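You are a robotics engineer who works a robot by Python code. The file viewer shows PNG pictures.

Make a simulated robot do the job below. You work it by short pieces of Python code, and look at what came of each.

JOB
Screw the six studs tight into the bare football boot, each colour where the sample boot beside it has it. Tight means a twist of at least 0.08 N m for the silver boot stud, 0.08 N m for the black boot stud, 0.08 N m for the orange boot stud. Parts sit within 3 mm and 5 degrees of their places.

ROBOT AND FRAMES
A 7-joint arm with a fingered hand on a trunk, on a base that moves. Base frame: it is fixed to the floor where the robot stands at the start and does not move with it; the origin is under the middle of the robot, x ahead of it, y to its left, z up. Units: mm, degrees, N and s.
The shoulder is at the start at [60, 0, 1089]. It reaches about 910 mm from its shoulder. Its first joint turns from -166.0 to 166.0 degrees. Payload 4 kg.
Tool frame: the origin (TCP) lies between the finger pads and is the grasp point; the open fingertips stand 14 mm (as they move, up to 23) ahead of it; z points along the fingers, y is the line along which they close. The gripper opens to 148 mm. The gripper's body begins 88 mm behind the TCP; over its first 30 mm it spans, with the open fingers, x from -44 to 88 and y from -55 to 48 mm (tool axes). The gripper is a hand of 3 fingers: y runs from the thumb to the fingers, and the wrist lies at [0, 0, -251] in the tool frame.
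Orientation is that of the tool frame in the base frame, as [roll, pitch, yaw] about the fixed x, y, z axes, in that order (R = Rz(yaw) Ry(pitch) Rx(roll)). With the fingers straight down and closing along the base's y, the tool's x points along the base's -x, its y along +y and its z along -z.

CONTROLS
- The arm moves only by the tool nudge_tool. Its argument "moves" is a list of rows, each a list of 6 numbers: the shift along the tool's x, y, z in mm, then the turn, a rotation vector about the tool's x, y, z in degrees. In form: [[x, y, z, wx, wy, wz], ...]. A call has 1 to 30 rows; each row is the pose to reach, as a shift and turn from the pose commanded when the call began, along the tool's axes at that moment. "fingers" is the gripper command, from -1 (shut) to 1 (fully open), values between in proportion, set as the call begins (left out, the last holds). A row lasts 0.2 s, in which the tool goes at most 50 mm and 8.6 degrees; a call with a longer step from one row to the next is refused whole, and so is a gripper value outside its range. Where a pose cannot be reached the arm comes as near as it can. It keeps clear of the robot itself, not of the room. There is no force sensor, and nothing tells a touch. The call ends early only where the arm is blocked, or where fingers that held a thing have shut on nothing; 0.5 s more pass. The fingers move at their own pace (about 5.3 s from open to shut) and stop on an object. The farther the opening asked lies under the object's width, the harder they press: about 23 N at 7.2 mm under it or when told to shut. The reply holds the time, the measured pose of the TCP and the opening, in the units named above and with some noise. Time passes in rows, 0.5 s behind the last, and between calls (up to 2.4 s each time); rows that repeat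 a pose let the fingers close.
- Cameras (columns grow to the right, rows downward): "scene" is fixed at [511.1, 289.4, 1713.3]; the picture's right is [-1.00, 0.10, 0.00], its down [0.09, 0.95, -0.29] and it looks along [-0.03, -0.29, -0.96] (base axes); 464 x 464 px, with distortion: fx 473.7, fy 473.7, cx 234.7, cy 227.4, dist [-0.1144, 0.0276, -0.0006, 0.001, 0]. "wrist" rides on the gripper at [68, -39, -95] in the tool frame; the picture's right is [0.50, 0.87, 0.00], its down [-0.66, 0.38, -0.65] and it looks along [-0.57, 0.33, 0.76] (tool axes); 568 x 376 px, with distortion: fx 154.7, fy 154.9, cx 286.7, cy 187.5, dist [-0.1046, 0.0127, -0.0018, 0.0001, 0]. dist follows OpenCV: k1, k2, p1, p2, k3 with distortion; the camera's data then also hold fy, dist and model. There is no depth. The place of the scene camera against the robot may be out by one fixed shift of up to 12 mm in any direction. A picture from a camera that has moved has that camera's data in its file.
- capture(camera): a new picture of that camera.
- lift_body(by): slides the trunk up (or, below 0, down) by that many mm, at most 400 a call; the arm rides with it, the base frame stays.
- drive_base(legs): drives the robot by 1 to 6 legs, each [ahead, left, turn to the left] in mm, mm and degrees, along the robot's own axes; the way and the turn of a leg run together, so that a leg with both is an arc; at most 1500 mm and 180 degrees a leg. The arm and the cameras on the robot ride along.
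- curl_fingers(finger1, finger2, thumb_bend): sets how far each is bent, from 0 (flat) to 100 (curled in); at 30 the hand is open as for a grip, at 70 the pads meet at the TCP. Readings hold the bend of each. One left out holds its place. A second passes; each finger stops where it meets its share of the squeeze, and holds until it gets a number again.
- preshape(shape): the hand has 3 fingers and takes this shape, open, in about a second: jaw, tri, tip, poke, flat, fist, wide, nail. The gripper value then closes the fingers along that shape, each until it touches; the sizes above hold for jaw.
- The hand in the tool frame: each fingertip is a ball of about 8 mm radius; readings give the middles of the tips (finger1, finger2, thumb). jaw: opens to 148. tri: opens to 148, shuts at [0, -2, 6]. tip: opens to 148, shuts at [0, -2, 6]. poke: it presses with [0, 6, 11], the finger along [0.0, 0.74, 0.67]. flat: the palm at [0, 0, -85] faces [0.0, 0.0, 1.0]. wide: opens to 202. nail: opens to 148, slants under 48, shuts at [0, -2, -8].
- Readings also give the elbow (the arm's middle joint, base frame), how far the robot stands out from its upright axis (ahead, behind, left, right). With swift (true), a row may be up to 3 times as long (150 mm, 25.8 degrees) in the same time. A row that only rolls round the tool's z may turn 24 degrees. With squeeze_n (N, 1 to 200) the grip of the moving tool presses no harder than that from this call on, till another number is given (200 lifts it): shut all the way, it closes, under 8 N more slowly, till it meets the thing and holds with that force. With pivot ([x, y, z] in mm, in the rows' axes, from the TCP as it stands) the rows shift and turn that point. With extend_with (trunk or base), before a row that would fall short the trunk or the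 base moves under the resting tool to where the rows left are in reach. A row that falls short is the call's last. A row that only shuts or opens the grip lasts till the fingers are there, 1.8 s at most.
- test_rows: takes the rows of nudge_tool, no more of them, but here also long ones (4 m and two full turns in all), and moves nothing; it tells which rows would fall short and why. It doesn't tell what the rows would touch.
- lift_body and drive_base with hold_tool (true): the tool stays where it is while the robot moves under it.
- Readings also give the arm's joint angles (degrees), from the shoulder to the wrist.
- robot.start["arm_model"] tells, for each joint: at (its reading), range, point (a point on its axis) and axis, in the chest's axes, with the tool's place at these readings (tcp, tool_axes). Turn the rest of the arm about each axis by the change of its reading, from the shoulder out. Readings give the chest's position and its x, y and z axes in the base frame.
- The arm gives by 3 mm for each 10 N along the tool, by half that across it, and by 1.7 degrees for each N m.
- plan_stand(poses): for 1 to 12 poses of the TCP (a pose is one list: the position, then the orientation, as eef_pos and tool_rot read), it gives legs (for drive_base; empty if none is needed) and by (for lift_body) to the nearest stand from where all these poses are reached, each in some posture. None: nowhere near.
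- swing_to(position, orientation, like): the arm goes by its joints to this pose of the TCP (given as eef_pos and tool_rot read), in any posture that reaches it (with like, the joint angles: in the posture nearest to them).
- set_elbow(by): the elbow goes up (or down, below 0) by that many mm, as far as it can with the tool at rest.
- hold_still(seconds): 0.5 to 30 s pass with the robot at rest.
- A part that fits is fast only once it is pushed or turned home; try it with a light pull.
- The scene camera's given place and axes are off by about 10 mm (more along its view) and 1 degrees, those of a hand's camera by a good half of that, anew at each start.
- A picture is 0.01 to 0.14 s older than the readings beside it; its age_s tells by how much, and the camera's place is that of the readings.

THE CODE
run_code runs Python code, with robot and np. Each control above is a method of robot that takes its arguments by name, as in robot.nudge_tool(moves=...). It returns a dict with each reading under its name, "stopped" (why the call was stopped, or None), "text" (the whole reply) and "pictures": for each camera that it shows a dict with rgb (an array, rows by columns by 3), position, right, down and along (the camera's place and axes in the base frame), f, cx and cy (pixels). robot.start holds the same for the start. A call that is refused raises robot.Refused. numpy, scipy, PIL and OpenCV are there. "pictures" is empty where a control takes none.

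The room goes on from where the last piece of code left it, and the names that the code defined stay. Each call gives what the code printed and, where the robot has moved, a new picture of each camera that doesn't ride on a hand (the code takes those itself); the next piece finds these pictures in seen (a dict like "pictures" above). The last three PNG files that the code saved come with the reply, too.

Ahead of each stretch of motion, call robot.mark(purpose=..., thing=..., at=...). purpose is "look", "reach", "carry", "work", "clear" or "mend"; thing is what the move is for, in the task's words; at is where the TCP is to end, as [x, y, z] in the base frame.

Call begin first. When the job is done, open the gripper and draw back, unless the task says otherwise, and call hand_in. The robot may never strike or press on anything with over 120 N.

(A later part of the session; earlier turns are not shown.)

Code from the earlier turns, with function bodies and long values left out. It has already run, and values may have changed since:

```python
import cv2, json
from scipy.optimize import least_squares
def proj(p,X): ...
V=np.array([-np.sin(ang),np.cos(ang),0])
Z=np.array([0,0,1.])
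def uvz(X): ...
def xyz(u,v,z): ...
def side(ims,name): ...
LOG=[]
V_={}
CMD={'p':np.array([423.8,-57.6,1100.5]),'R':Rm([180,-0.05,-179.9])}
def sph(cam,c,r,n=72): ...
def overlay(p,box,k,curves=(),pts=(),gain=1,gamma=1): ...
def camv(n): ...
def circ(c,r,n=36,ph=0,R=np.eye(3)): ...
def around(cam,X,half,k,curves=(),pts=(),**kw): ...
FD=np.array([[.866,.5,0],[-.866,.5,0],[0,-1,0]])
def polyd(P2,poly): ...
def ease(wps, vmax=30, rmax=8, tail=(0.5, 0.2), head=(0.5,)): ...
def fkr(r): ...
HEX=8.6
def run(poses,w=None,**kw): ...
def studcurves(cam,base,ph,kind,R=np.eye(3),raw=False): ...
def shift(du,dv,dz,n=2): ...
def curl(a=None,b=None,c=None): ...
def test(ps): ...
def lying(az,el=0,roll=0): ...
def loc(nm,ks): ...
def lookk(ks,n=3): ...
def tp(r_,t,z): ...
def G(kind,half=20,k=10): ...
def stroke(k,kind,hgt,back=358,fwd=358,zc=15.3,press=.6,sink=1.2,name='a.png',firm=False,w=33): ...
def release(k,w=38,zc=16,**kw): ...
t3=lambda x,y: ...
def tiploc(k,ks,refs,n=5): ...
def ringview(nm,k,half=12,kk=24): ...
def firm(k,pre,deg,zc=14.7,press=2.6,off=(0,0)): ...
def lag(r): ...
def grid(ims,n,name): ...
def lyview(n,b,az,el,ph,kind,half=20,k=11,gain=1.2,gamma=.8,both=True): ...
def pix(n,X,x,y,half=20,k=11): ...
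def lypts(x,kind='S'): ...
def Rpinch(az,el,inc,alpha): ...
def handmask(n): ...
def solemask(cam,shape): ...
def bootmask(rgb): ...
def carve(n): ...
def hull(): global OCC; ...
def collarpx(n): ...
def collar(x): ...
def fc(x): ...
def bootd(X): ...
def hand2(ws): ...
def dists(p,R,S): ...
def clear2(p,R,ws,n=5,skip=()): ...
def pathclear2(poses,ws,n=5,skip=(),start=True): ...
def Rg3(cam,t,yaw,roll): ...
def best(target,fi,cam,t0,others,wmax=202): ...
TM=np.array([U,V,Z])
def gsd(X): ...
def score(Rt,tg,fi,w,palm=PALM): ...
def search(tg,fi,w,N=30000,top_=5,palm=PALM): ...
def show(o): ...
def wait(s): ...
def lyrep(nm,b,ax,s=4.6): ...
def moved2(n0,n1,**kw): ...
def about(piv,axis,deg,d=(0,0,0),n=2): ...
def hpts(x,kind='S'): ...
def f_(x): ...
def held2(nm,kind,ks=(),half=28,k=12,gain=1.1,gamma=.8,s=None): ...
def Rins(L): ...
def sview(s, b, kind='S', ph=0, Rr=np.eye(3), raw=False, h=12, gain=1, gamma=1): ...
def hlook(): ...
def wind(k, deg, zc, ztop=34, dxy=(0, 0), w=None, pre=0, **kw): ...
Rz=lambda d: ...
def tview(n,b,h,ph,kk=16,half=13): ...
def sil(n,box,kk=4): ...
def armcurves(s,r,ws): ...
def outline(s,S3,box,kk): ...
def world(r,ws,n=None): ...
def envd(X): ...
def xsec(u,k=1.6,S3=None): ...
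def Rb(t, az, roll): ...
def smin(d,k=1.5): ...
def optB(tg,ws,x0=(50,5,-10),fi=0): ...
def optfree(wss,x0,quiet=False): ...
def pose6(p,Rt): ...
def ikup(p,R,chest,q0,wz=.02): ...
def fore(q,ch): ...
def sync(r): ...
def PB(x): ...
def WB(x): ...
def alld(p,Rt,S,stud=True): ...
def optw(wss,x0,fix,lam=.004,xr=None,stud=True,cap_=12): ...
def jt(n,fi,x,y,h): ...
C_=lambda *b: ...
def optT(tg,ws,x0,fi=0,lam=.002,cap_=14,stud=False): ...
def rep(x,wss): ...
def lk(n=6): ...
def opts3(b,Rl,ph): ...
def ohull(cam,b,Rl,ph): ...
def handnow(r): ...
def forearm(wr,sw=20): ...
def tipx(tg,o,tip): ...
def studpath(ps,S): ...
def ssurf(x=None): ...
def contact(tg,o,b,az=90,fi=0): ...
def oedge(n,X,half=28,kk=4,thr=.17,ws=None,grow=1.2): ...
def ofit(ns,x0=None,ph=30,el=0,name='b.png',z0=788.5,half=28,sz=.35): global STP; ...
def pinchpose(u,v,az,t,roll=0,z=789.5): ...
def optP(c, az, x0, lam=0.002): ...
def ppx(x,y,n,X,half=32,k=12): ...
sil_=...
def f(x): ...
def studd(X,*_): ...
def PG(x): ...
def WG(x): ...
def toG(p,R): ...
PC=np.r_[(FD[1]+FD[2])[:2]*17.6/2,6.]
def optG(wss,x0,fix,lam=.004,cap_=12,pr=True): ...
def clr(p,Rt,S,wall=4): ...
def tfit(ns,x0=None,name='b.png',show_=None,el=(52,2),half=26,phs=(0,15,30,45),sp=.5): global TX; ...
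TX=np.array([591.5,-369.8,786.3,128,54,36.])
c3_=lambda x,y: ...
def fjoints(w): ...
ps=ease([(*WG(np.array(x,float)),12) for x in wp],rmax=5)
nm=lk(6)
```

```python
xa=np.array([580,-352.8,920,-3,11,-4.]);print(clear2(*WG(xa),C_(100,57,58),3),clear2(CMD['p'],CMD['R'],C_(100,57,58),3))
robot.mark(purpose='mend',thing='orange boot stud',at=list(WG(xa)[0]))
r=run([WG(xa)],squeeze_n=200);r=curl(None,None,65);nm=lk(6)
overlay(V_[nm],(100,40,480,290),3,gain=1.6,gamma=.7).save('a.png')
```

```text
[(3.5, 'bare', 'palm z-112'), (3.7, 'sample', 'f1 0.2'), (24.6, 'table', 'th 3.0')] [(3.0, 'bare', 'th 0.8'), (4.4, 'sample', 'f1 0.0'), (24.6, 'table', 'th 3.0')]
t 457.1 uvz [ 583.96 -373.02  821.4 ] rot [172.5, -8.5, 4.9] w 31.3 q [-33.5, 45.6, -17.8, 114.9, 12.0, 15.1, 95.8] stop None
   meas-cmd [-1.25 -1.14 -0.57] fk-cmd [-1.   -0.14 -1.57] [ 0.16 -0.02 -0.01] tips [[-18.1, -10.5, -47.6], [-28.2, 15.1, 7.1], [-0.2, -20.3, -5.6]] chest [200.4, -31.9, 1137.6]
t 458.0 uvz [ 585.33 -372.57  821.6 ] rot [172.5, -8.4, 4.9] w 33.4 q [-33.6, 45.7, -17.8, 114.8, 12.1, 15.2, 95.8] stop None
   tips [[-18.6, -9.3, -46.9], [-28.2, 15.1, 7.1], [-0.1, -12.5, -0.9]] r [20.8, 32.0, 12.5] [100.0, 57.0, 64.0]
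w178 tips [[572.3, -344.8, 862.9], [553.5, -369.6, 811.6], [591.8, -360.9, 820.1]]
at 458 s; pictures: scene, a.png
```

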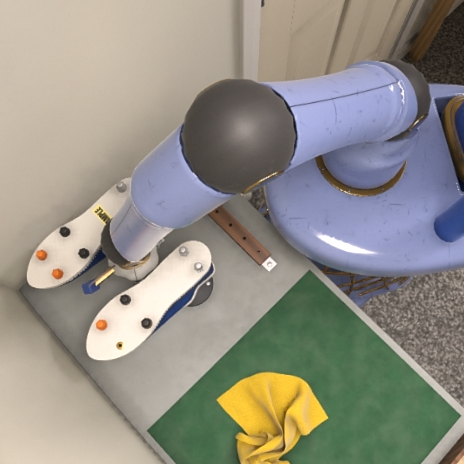

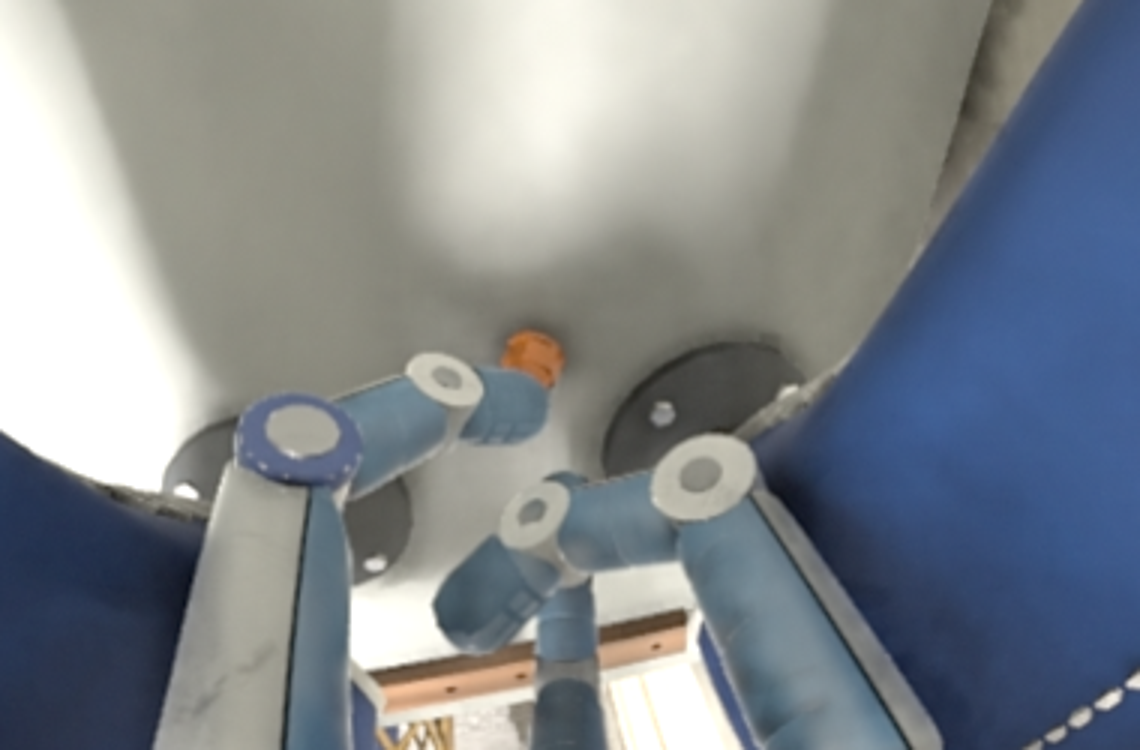

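```python
c4_=lambda x,y:(((x+.5)/3+100)*2-.5,((y+.5)/3+40)*2-.5)
def jang(n,fi,k_,m_,cv=c4_):
    K=jt(n,fi,*cv(*k_),11);M=jt(n,fi,*cv(*m_),9.5);t=np.array(V_[n]['r']['fingertips'][fi]);J=np.array([(37,-88),K,M,(t@FD[fi],t[2])]);d=np.diff(J,axis=0);a=np.degrees(np.arctan2(d[:,0],d[:,1]))
    print(n,V_[n]['r']['bend'][fi],J[1:].round(1).tolist(),'q',np.r_[a[0],-np.diff(a)].round(1),np.linalg.norm(d,axis=1).round(1));return J
jang('w172',2,(177,371),(346,347),c3_);jang('w173',2,(165,368),(291,297),c3_);jang('w174',2,(170,372),(312,316),c3_)
jang('w175',2,(286,428),(442,379));jang('w176',2,(243,422),(405,366));jang('w177',2,(248,423),(414,372));jang('w178',2,(302,431),(446,377));
jang('w159',0,(792,297),(675,203),lambda x,y:(((x+.5)/3+140)*2-.5,((y+.5)/3+80)*2-.5));jang('w161',0,(897,360),(862,214),c3_);jang('w168',0,(857,356),(738,244),c3_);jang('w171',0,(799,358),(665,269),c3_);
```

```text
w172 63.0 [[50.9, -43.1], [27.6, -20.6], [15.2, 1.9]] q [ 17.2  63.2 -17.1] [47.  32.4 25.7]
w173 37.0 [[52.5, -43.3], [40.8, -12.5], [20.1, 2.6]] q [19.1 39.9 33.1] [47.3 32.9 25.6]
w174 63.0 [[51.6, -43.7], [35.6, -15.6], [12.9, -4.4]] q [18.2 47.9 34.1] [46.6 32.3 25.3]
w175 62.0 [[52.4, -43.3], [33.6, -15.2], [12.9, -4.2]] q [19.  52.8 28.2] [47.3 33.8 23.4]
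w176 57.0 [[57.6, -45.1], [41.1, -16.1], [21.9, -5.0]] q [25.6 55.3 30.3] [47.6 33.4 22.2]
w177 58.0 [[57.0, -44.9], [39.1, -16.8], [19.4, -6.9]] q [24.9 57.4 30.8] [47.5 33.3 22. ]
w178 64.0 [[50.3, -42.7], [33.0, -14.0], [12.5, -0.9]] q [16.4 47.4 26.3] [47.2 33.5 24.3]
w159 48.0 [[60.0, -46.6], [56.2, -13.7], [47.9, 7.7]] q [29.1 35.6 14.6] [47.4 33.1 23. ]
w161 20.0 [[69.5, -53.3], [85.3, -22.9], [93.5, -0.1]] q [43.1 15.7  7.6] [47.5 34.3 24.2]
w168 43.0 [[66.3, -50.5], [67.0, -16.4], [58.2, 5.9]] q [38.  36.8 22.7] [47.6 34.1 24. ]
w171 52.0 [[60.6, -47.2], [54.0, -14.1], [41.7, 5.1]] q [30.  41.3 21.4] [47.1 33.8 22.8]
at 458 s; pictures: none, as the robot has not moved
```

```python
def cen(x): return xyz(*x[:3])+6*lying(x[3],x[4])[:,2]
P4=lambda L:np.array([pix('w174',cen([587.5,-369.3,785.7,127,54]),*q,22,14) for q in L])
P6=lambda L:np.array([pix('w176',cen([589,-369.8,786.3,128,54]),*q,18,18) for q in L])
s4=P4([(296,124),(557,343),(183,360),(205,415),(255,465),(305,497),(370,470),(205,255)]);f4=P4([(296,124),(557,343)])
h6=P6([(150,287),(277,262),(434,337),(458,440)]);b6=P6([(315,120),(480,215)]);s6=P6([(228,118),(320,85),(420,115),(500,180),(534,250),(300,515),(380,492)])
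for n in ('w175','w176','w177','w178'):loc(n,['sRL','bFR','r3','r4'])
def ohull2(cam,b,Rl,ph,rf=9.4):
    q=proj(cam,np.vstack([opts3(b,Rl,ph),circ(b,rf,48,0,Rl),circ(b+.9*Rl[:,2],rf,48,0,Rl)]));return q[cv2.convexHull(q.astype(np.float32),returnPoints=False)[:,0]]
def f(x):
    b=xyz(*x[:3]);Rl=lying(x[3],x[4]);c4,c6=camv('w174'),camv('w176');o=x[7:10]
    near=lambda P_,z:(P_[:,None]-proj(c6,circ(b+z*Rl[:,2],8.75,6,x[5]+30,Rl))[None]);pick=lambda D:D[np.arange(len(D)),np.linalg.norm(D,axis=2).argmin(1)].ravel()
    return np.r_[polyd(s4,ohull2(c4,b+o,Rl,x[5],x[6]))/.4,(proj(c4,b+o+.45*Rl[:,2])[0]-f4.mean(0))/.4,polyd(s6,ohull2(c6,b,Rl,x[5],x[6]))/.4,pick(near(h6,HEX))/.6,pick(near(b6,1.2))/.8,o/.6,polyd(sil_,ohull2(camv('w171'),b+x[10:13],Rl,x[5],x[6]))/.6,x[10:13]/.6]
res=sorted((least_squares(f,np.r_[590,-369.8,786.3,128,54,ph,9.3,np.zeros(6)]) for ph in(0,15,30,45)),key=lambda s:s.cost)
for s_ in res:print(s_.x.round(1),round(s_.cost,1))
TX=res[0].x[:6].copy();Rl=lying(*TX[3:5])
for t in (0,60,120):
    nn=uvz(np.cos(np.radians(TX[5]+t))*Rl[:,0]+np.sin(np.radians(TX[5]+t))*Rl[:,1]);print('flat normal az %.0f el %.0f'%(np.degrees(np.arctan2(nn[1],nn[0])),np.degrees(np.arcsin(nn[2]))))
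grid(sum([lyview(n,xyz(*TX[:3]),*TX[3:],'O',half=18,k=12,gain=1.8,gamma=1) for n in('w174','w175','w177')],[]),2,'b.png')
```

```text
pnp {'r3': 0.08, 'r4': 0.13, 'sRL': 0.14, 'bFR': 0.47} pose-cmd [-0.91  3.45 -2.58]
pnp {'r3': 0.08, 'r4': 0.12, 'sRL': 0.09, 'bFR': 0.85} pose-cmd [-1.57  0.49 -2.77]
pnp {'r3': 0.07, 'r4': 0.1, 'sRL': 0.11, 'bFR': 0.72} pose-cmd [-1.3   0.59 -2.97]
pnp {'r3': 0.16, 'r4': 0.12, 'sRL': 0.24, 'bFR': 0.94} pose-cmd [-1.03  0.94 -1.36]
[ 589.7 -369.8  786.1  134.5   52.5   47.6    9.1    0.9   -0.5   -0.4   -0.1   -0.    -0. ] 15.1
[ 589.7 -369.8  786.1  134.5   52.5  -12.4    9.1    0.9   -0.5   -0.4   -0.1   -0.    -0. ] 15.1
[ 589.7 -369.8  786.1  134.5   52.5   47.6    9.1    0.9   -0.5   -0.4   -0.1   -0.    -0. ] 15.1
[ 589.7 -369.8  786.1  134.5   52.5  -12.4    9.1    0.9   -0.5   -0.4   -0.1   -0.    -0. ] 15.1
flat normal az -95 el 27
flat normal az -24 el 35
flat normal az 35 el 8
at 458 s; pictures: b.png
```

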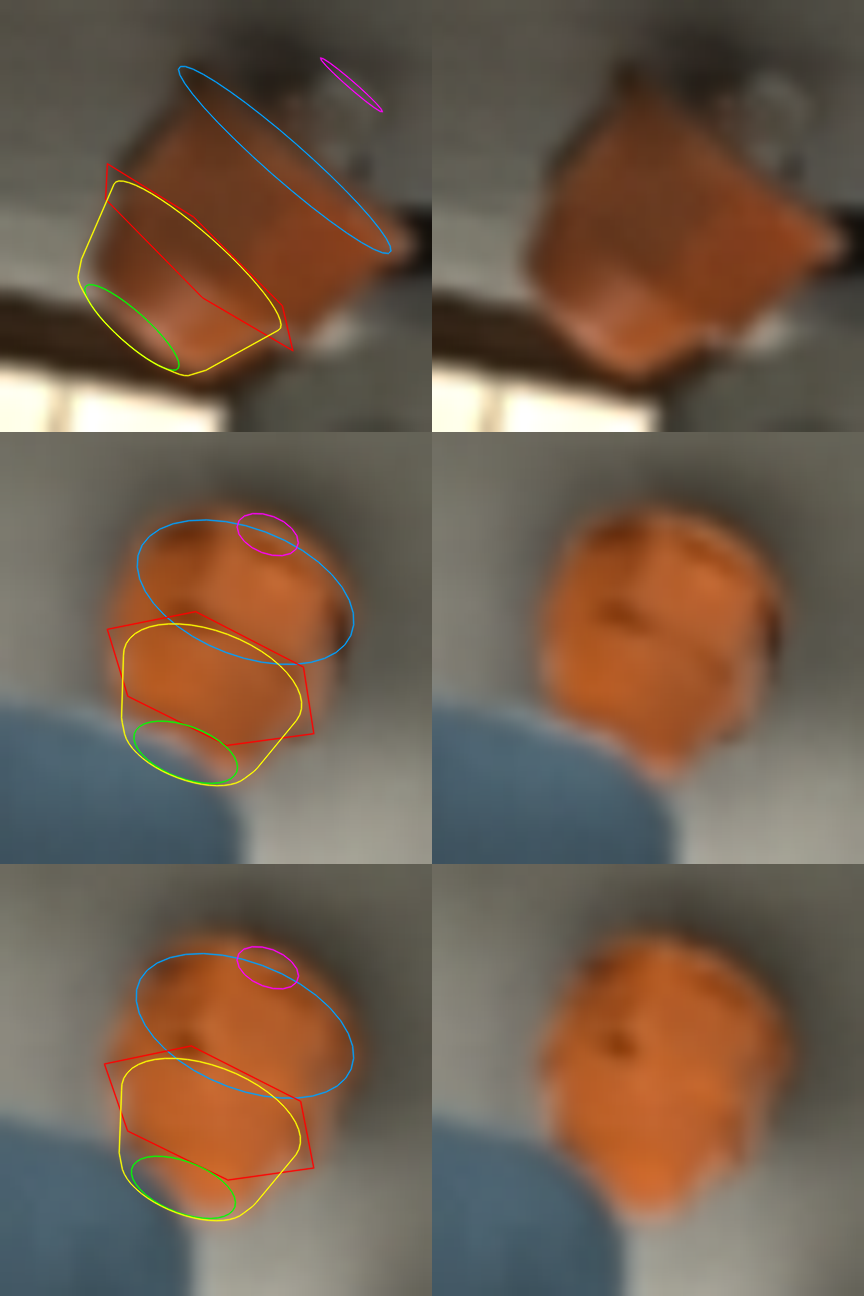

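```python
TX=np.array([590,-369.9,786.1,132.5,52.5,47.6]);c=TX[:3]+6.2*uvz(lying(TX[3],TX[4])[:,2]);print(c)
def Rgap(tu,tv,cam): return PG([0,0,0,tu,tv,cam])[1]
TH=np.array([(37,-88),(57,-45),(41,-15),(24,2.)])
for tu,tv,cam_ in ((-7,11.5,1),(-9,11.5,1),(-9,11,1),(-11,11.5,1)):
    Rt=Rgap(tu,tv,cam_);p=c-Rt@(PC-[0,0,2.5])
    for dz in (0,13):print(tu,tv,dz,(p-100*Rt[:,2]).round(1),clear2(TM.T@p+dz*Z,TM.T@Rt,[('c',100),('c',57),TH],3,skip=('table',)),studpath([(TM.T@p+dz*Z,TM.T@Rt)],hand2([('c',100),('c',57),np.array([(37,-88),(50.3,-42.7),(33,-14),(12.5,-1)])])))
    d=Rt@np.r_[(FD[2]-FD[1])[:2]*17.6,-5];print('  axis az',np.degrees(np.arctan2(d[1],d[0])),'el',np.degrees(np.arcsin(d[2]/np.linalg.norm(d))))
```

```text
[ 587.45 -367.12  791.02]
-7 11.5 0 [ 579.3 -353.9  893.7] [(4.1, 'sample', 'f1 0.3'), (4.8, 'bare', 'palm z-112'), (12.5, 'sample stand', 'f2 2.8')] [-5.1]
-7 11.5 13 [ 579.3 -353.9  893.7] [(3.5, 'bare', 'palm z-112'), (3.5, 'sample', 'f1 0.2'), (16.4, 'sample stand', 'f2 3.0')] [3.8]
  axis az 33.1970485217387 el 9.13294035617735
-9 11.5 0 [ 575.7 -353.9  893.4] [(4.1, 'sample', 'f1 0.3'), (5.4, 'bare', 'palm z-112'), (12.2, 'sample stand', 'f2 2.7')] [-5.2]
-9 11.5 13 [ 575.7 -353.9  893.4] [(3.8, 'sample', 'f1 0.7'), (4.2, 'bare', 'palm z-112'), (16.0, 'sample stand', 'f2 3.0')] [4.0]
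  axis az 33.59017801785325 el 10.786506208351344
-9 11 0 [ 575.7 -354.8  893.5] [(3.4, 'sample', 'f1 0.3'), (6.4, 'bare', 'palm z-112'), (12.2, 'sample stand', 'f2 2.7')] [-5.2]
-9 11 13 [ 575.7 -354.8  893.5] [(3.2, 'sample', 'f1 0.7'), (5.2, 'bare', 'palm z-112'), (15.9, 'sample stand', 'f2 3.0')] [4.0]
  axis az 33.548897156268715 el 11.059713636309088
-11 11.5 0 [ 572.1 -353.9  892.9] [(4.2, 'sample', 'f1 0.3'), (5.9, 'bare', 'palm z-112'), (11.9, 'sample stand', 'f2 2.7')] [-5.3]
-11 11.5 13 [ 572.1 -353.9  892.9] [(3.8, 'sample', 'f1 0.7'), (4.7, 'bare', 'palm z-112'), (15.6, 'sample stand', 'f2 3.0')] [4.2]
  axis az 34.01879973471605 el 12.430848970767258
at 458 s; pictures: none, as the robot has not moved
```

```python
Rt=Rgap(-7,11.5,0);p=c-Rt@(PC-[0,0,2.5])+[.8,.5,14.5]
ps=ease([(TM.T@p,TM.T@Rt,8)],rmax=4,tail=(.4,));print(len(ps),pathclear2(ps,C_(100,57,65)))
robot.mark(purpose='reach',thing='orange boot stud',at=list(ps[-1][0]-13*Z))
r=run(ps);r=curl(None,None,57)
def lk2(ks=('sRL','bFR','r3','r4'),n=8):
    LOG[-1].setdefault('cmd',(CMD['p'].copy(),CMD['R'].copy()));nm,p,a,R=lookk(list(ks),n);Rl=lying(*TX[3:5]);t=np.radians(TX[5]+120);e1=np.cos(t)*Rl[:,0]+np.sin(t)*Rl[:,1];E=np.array([e1,np.cross(Rl[:,2],e1),Rl[:,2]])
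    for i in(1,2):W=a+R@np.array(p['r']['fingertips'][i]);print('  tip',i,uvz(W).round(1),'in stud (flat normal, across, axial)',(E@(W-xyz(*TX[:3]))).round(1))
    overlay(V_[nm],(100,40,480,290),3,gain=1.6,gamma=.7).save('a.png');cam=camv(nm);b=xyz(*TX[:3])
    cs=studcurves(cam,b,TX[5],'O',Rl,raw=True)+[(proj(cam,sph(cam,a+R@np.array(t),8)),(255,255,255)) for t in p['r']['fingertips'][1:]]
    side([around(cam,b+6*Rl[:,2],34,10,cs,gain=1.8,gamma=.9),around(cam,b+6*Rl[:,2],34,10,gain=1.8,gamma=.9)],'b.png');return nm
nm=lk2(('sRL','bFR'))
```

```text
3 [(3.3, 'bare', 'palm z-112', 1), (3.5, 'sample', 'f1 0.2', 2), (13.6, 'table', 'f2 3.0', 2), (18.1, 'sample stand', 'f2 3.0', 2), (26.6, 'studs', 'palm z-112', 0)]
t 459.1 uvz [ 592.03 -373.93  811.6 ] rot [173.4, -11.5, 8.7] w 33.0 q [-30.7, 46.5, -14.7, 116.0, 11.2, 8.8, 92.5] stop None
   meas-cmd [-0.07 -0.59  0.63] fk-cmd [-0.61 -0.48 -0.41] [ 0.16  0.24 -0.36] tips [[-17.5, -10.2, -45.6], [-28.2, 15.1, 7.1], [-0.1, -12.5, -0.9]] chest [199.6, -31.9, 1138.5]
t 460.4 uvz [ 592.32 -373.89  811.8 ] rot [173.4, -11.6, 8.7] w 34.6 q [-30.8, 46.5, -14.8, 116.0, 11.2, 8.7, 92.5] stop None
   tips [[-17.5, -10.2, -45.6], [-28.2, 15.1, 7.1], [0.2, -25.2, -1.2]] r [20.3, 32.0, 25.2] [100.0, 57.0, 58.0]
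w179 pnp {'sRL': 2.87, 'bFR': 0.1} pose-cmd [ 0.15 -0.52 -1.19]
  tip 1 [ 561.4 -374.5  798.8] in stud (flat normal, across, axial) [-24.7  -0.4  19.8]
  tip 2 [ 605.2 -352.3  808.1] in stud (flat normal, across, axial) [25.  -6.  19.1]
at 460 s; pictures: scene, a.png, b.png
```

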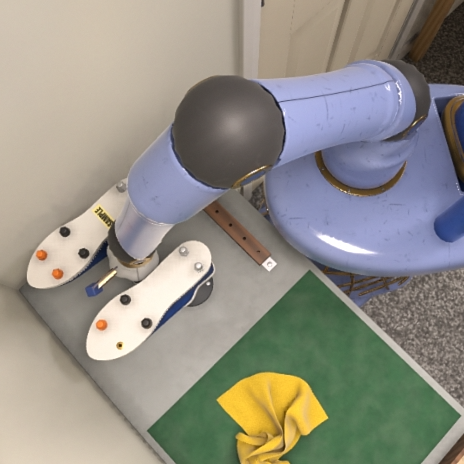

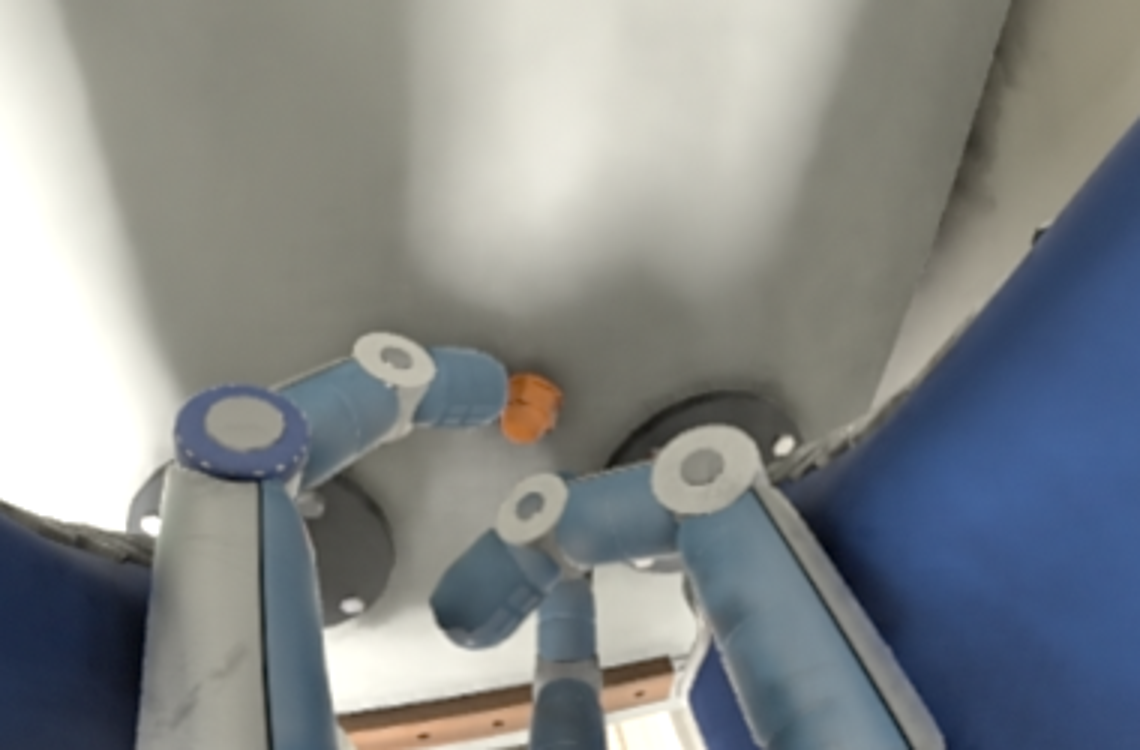

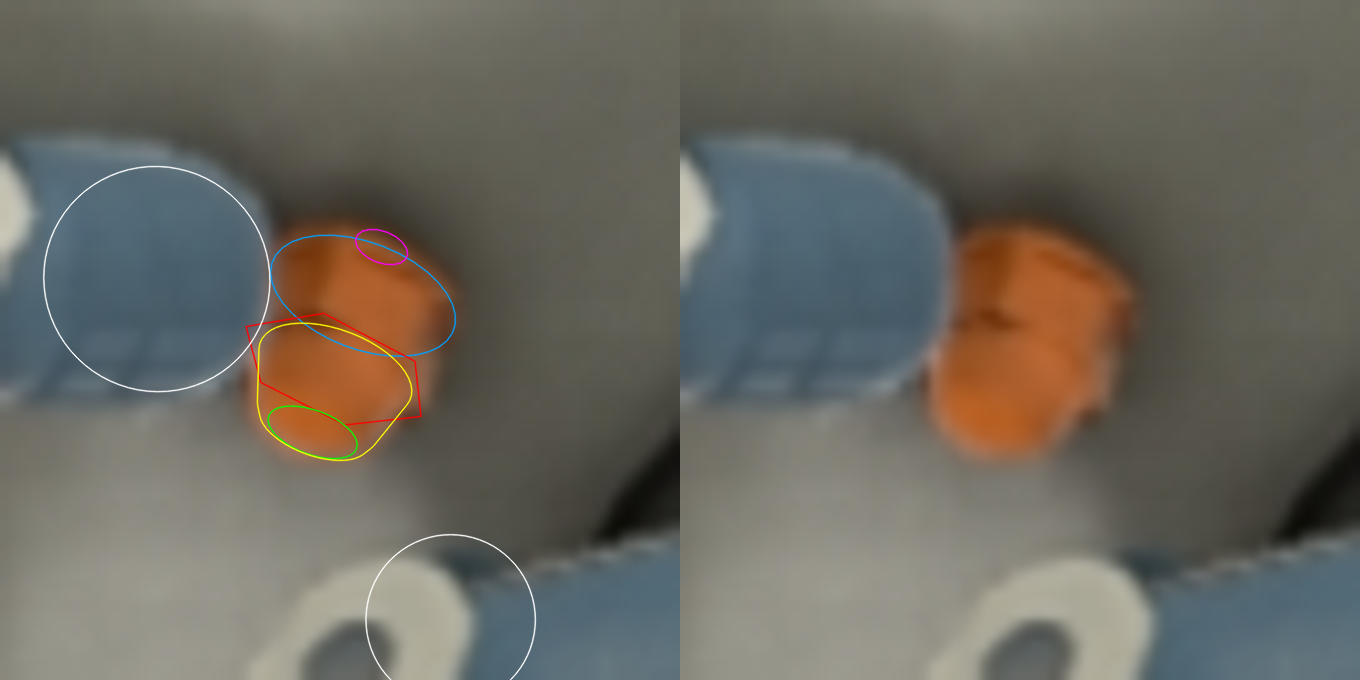

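```python
F2=np.r_[FD[1][:2]*18+[-.5,-.8],6.5];F3=np.r_[FD[2][:2]*17,-.5]
Rl=lying(*TX[3:5]);t=np.radians(TX[5]+120);e1=np.cos(t)*Rl[:,0]+np.sin(t)*Rl[:,1];ES=uvz(np.array([e1,np.cross(Rl[:,2],e1),Rl[:,2]]))
c=TX[:3]+5.8*ES[2]
for tu,tv,cam_ in ((-3,11.5,2),(-1,11.5,2),(1,11.5,2)):
    Rt=Rgap(tu,tv,cam_);p=c-Rt@(F2+F3)/2
    print(tu,(p-100*Rt[:,2]).round(1),[(p+Rt@F).round(1) for F in(F2,F3)],[(ES@(p+Rt@F-TX[:3])).round(1) for F in(F2,F3)],'open',[(p+Rt@np.array(F)).round(1) for F in LOG[-1]['fingertips'][1:]],clear2(TM.T@p,TM.T@Rt,[('c',100),('c',57),TH],3,skip=('table',)))
Rt=Rgap(-.5,11.3,2);p=c-Rt@(F2+F3)/2+[.6,.4,1.2]
ps=ease([(TM.T@p+4*Z,TM.T@Rt,6),(TM.T@p,None,3)],rmax=4,tail=(.4,));ws=[('c',100),('c',57),np.array([(37,-88),(57,-45),(43,-15),(25.2,-1.2)])];sp=studpath(ps,hand2(ws));print(len(ps),pathclear2(ps,ws),sp);assert min(sp)>2
robot.mark(purpose='reach',thing='orange boot stud',at=list(ps[-1][0]))
r=run(ps,squeeze_n=7);nm=lk2(('bFR',))
```

```text
-3 [ 587.2 -354.3  893.3] [array([ 574.8, -375.3,  788.1]), array([ 600.5, -359.3,  793.3])] [array([-15.3,   0.6,   5.4]), array([15.3, -0.6,  6.2])] open [array([ 560.9, -375.9,  786.8]), array([ 604.5, -352.2,  792.8])] [(3.1, 'sample', 'f1 0.0'), (4.6, 'bare', 'palm z-112'), (12.3, 'sample stand', 'f2 2.8')]
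-1 [ 590.9 -354.3  893.2] [array([ 574.6, -375.2,  788.5]), array([ 600.6, -359.4,  792.9])] [array([-15.3,   0.4,   5.8]), array([15.3, -0.4,  5.8])] open [array([ 560.7, -375.8,  787.8]), array([ 604.6, -352.2,  792.2])] [(2.5, 'sample', 'f1 0.0'), (4.6, 'bare', 'palm z-112'), (12.6, 'sample stand', 'f2 2.8')]
1 [ 594.4 -354.3  893.1] [array([ 574.6, -375.2,  789. ]), array([ 600.7, -359.4,  792.4])] [array([-15.3,   0.2,   6.3]), array([15.3, -0.2,  5.3])] open [array([ 560.6, -375.7,  788.7]), array([ 604.7, -352.3,  791.6])] [(2.1, 'sample', 'f1 0.0'), (4.0, 'bare', 'palm z-112'), (12.7, 'sample stand', 'f2 3.0')]
5 [(2.1, 'sample', 'f1 0.0', 2), (2.7, 'table', 'f2 3.0', 4), (2.8, 'bare', 'palm z-112', 1), (13.4, 'sample stand', 'f2 3.0', 4), (22.6, 'studs', 'palm z-112', 2)] [10.9, 8.2, 6.8, 6.5, 6.4]
t 461.6 uvz [ 593.61 -374.03  795.4 ] rot [170.1, -5.6, 10.8] w 32.0 q [-34.2, 51.3, -18.0, 109.3, 10.1, 17.8, 93.4] stop None
   meas-cmd [ 0.39 -0.21 -0.99] fk-cmd [-0.67 -0.45 -0.8 ] [-0.05  0.23 -0.15] tips [[-17.8, -11.0, -45.6], [-28.2, 15.1, 7.1], [0.0, -22.3, -3.0]] chest [199.6, -31.9, 1138.6]
w180 pnp {'bFR': 0.08} pose-cmd [ 0.37 -0.61 -1.65]
  tip 1 [ 561.7 -375.9  787.5] in stud (flat normal, across, axial) [-26.7   5.2  10.1]
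  tip 2 [ 604.1 -354.6  793.8] in stud (flat normal, across, axial) [21.   1.2  7.2]
at 462 s; pictures: scene, a.png, b.png
```

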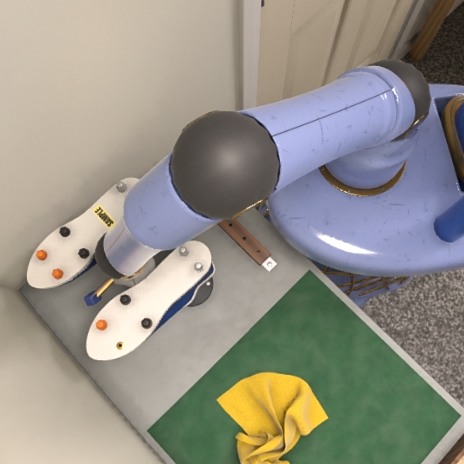

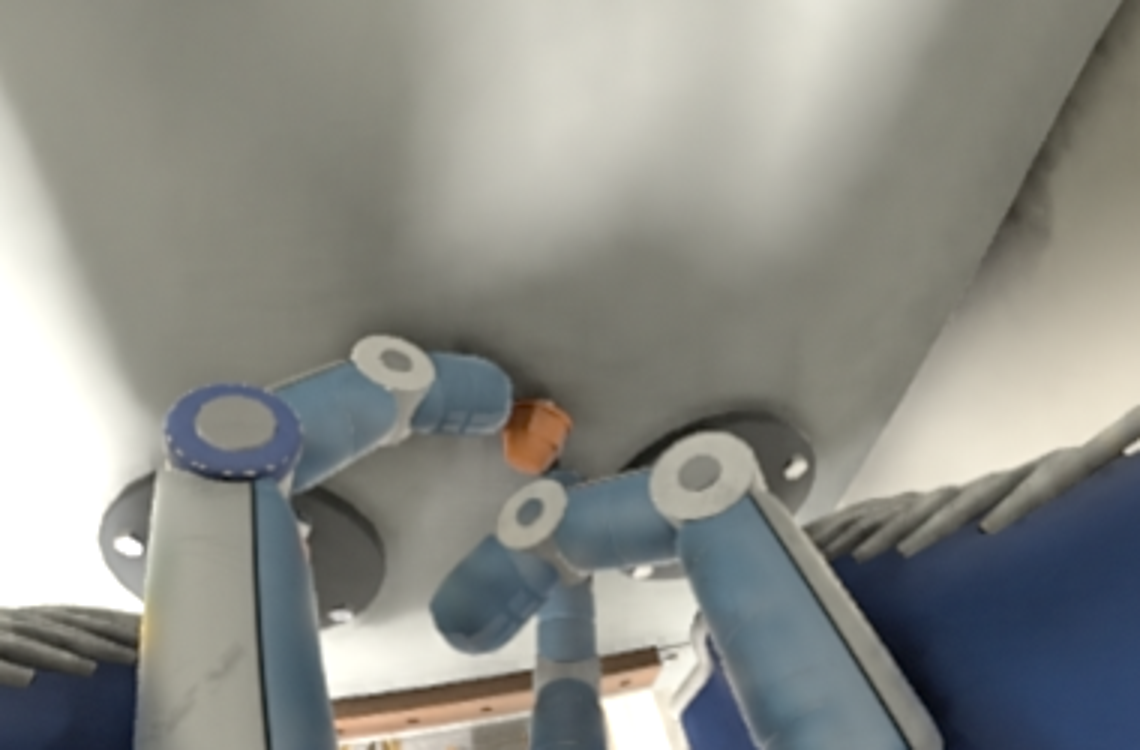

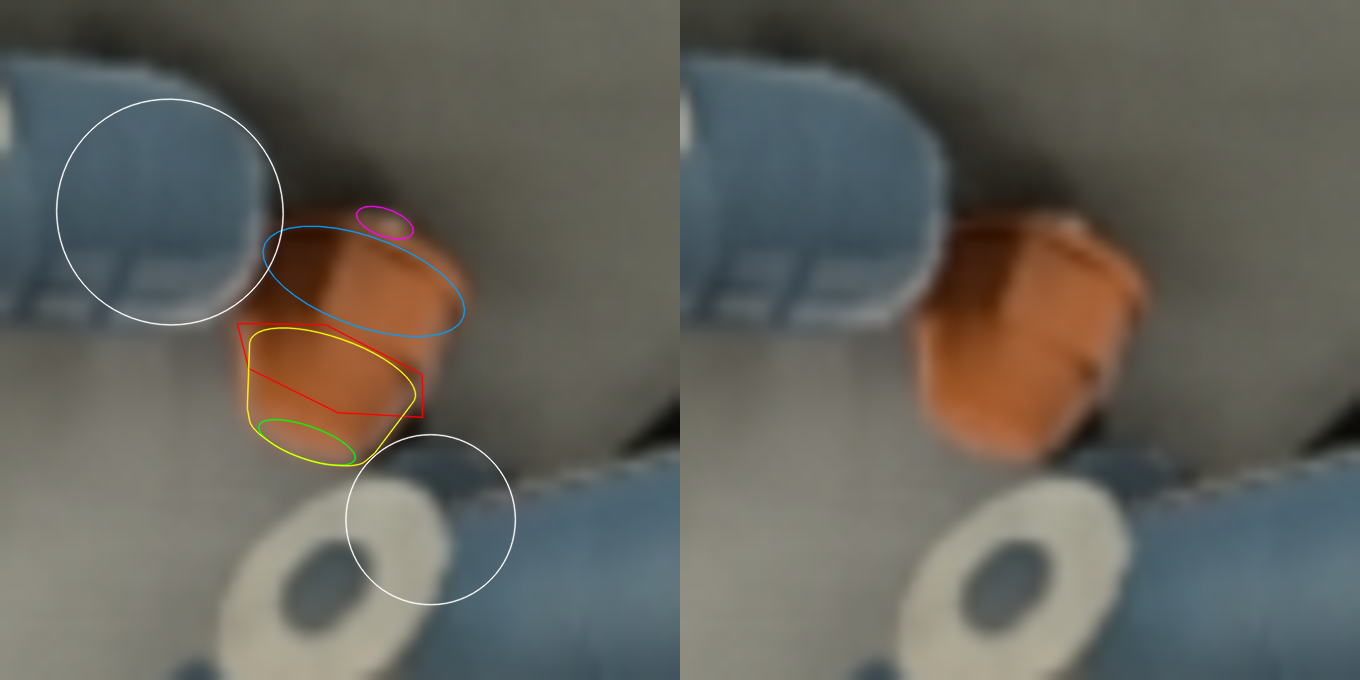

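```python
robot.mark(purpose='reach',thing='orange boot stud',at=list(CMD['p']))
r=curl(None,63.5,None);nm=lk2(('bFR',))
```

```text
t 462.7 uvz [ 593.01 -374.95  796.8 ] rot [170.0, -5.5, 10.8] w 31.9 q [-34.3, 51.2, -18.1, 109.3, 10.0, 18.0, 93.5] stop None
   tips [[-17.8, -11.0, -45.6], [-27.3, 15.1, 7.2], [0.0, -22.3, -3.0]] r [20.9, 31.2, 22.3] [100.0, 57.0, 56.0]
w181 pnp {'bFR': 0.09} pose-cmd [ 0.07 -0.41 -0.73]
  tip 1 [ 562.1 -376.1  788.5] in stud (flat normal, across, axial) [-26.2   4.3  10.6]
  tip 2 [ 603.8 -354.4  794.7] in stud (flat normal, across, axial) [21.   0.9  8.1]
at 463 s; pictures: scene, a.png, b.png
```

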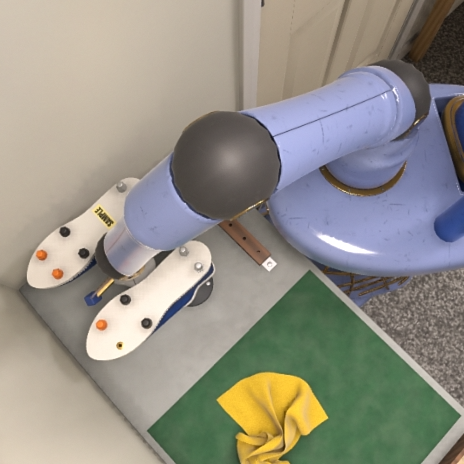

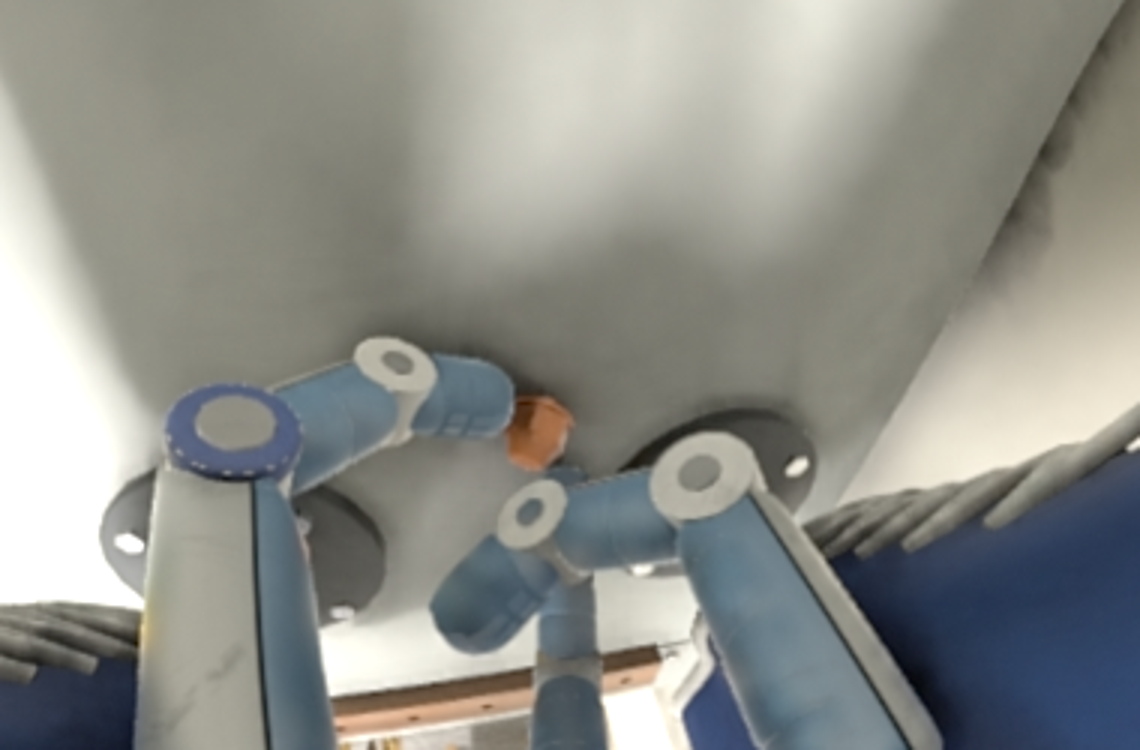

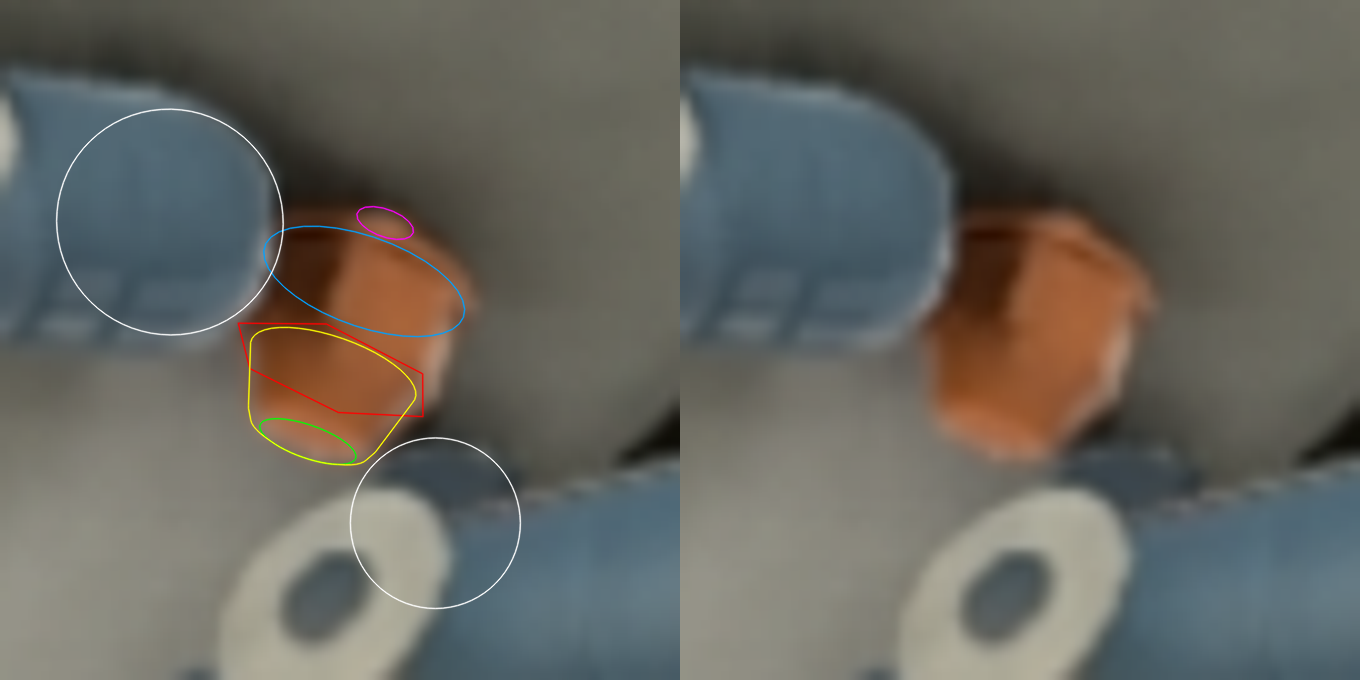

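```python
ps=about((F2+F3)/2,V,3,d=(0,.3,1.5),n=2);print(toG(*ps[-1]),pathclear2(ps,ws))
r=run(ps);r=curl(None,63.5,None);nm=lk2(('bFR',))
```

```text
[ 597.71 -353.92  895.59    2.46   11.3     2.3 ] [(2.3, 'bare', 'palm z-124', 1), (2.3, 'sample', 'f1 0.0', 0), (3.2, 'table', 'f2 3.0', 0), (13.5, 'sample stand', 'f2 3.0', 0), (19.8, 'studs', 'palm z-165', 1)]
t 463.4 uvz [ 593.59 -373.25  796.9 ] rot [168.9, -3.0, 10.8] w 31.8 q [-35.4, 52.3, -19.2, 106.7, 9.5, 22.4, 94.2] stop None
   meas-cmd [ 0.15  0.27 -0.72] fk-cmd [-0.3  -0.14 -0.81] [ 0.09  0.01 -0.14] tips [[-17.8, -11.0, -45.6], [-26.1, 15.2, 7.6], [0.4, -23.1, -4.2]] chest [199.8, -31.9, 1138.5]
t 464.5 uvz [ 593.7  -372.95  796.9 ] rot [168.9, -3.1, 10.7] w 31.8 q [-35.4, 52.3, -19.2, 106.7, 9.5, 22.3, 94.2] stop None
   tips [[-17.8, -11.0, -45.6], [-17.8, 11.5, 6.0], [0.4, -23.1, -4.2]] r [20.9, 21.2, 23.1] [100.0, 63.0, 56.0]
w182 pnp {'bFR': 0.09} pose-cmd [ 0.82 -0.02 -2.05]
  tip 1 [ 572.9 -376.4  790.9] in stud (flat normal, across, axial) [-17.1  -1.3   7.9]
  tip 2 [ 605.6 -353.   795.2] in stud (flat normal, across, axial) [23.2  1.   8.5]
at 465 s; pictures: scene, a.png, b.png
```

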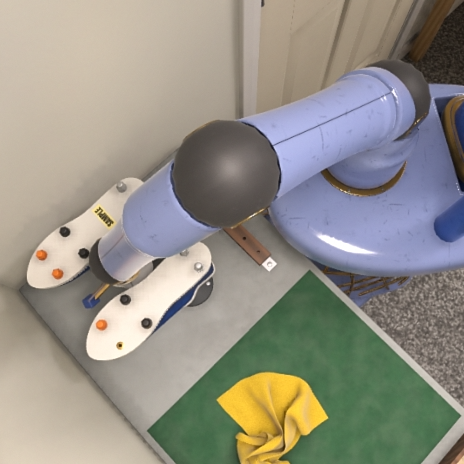

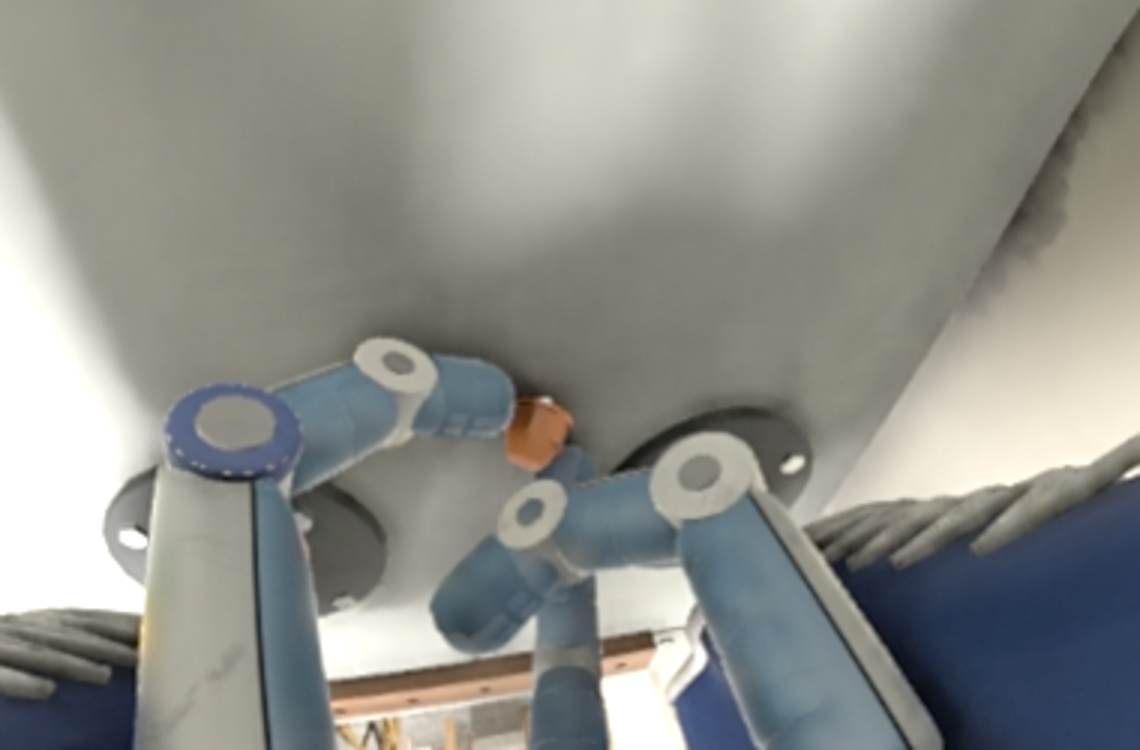

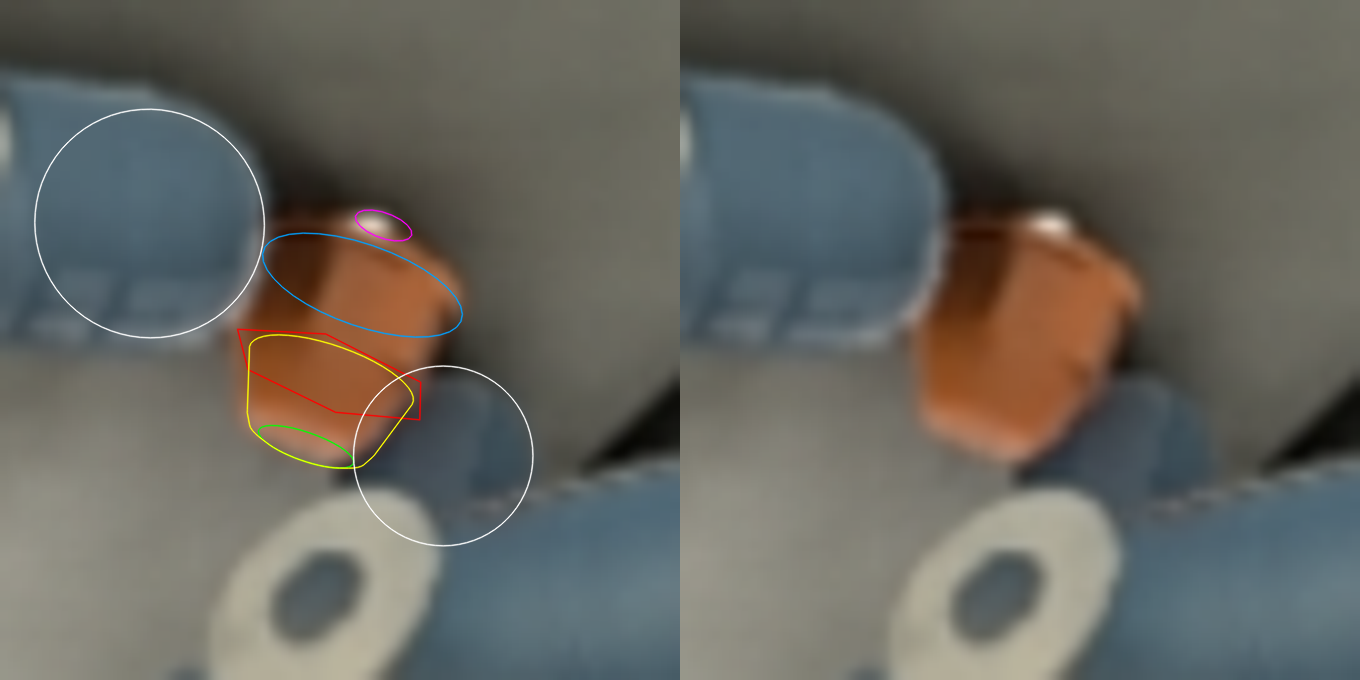

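```python
r=run(shift(0,0,-1.7,1));r=curl(None,72,72);nm=lk2(('bFR',));t=np.array(r['fingertips']);print('spacing',np.linalg.norm(t[1]-t[2]))
```

```text
t 465.3 uvz [ 594.24 -374.52  794.9 ] rot [168.9, -3.1, 10.7] w 31.8 q [-35.2, 52.5, -19.1, 106.7, 9.6, 22.1, 94.1] stop None
   meas-cmd [ 0.79 -1.   -1.02] fk-cmd [-0.68 -1.   -0.79] [ 0.1  -0.08 -0.22] tips [[-17.8, -11.0, -45.6], [-18.3, 9.9, 6.2], [0.4, -23.1, -4.2]] chest [199.8, -31.9, 1138.5]
t 466.6 uvz [ 591.94 -376.14  797.1 ] rot [168.9, -3.1, 10.7] w 37.2 q [-35.3, 52.4, -19.2, 106.7, 9.6, 22.2, 94.1] stop None
   tips [[-17.8, -11.0, -45.6], [-14.2, 8.4, 7.0], [0.5, -18.6, 3.1]] r [20.9, 16.5, 18.6] [100.0, 65.0, 64.0]
w183 pnp {'bFR': 2.4} pose-cmd [2.16 1.56 0.19]
  tip 1 [ 578.9 -374.   790.1] in stud (flat normal, across, axial) [-11.   -1.2   5.9]
  tip 2 [ 604.6 -356.7  789.5] in stud (flat normal, across, axial) [19.7  2.1  2.6]
spacing 30.98870762068015
at 467 s; pictures: scene, a.png, b.png
```

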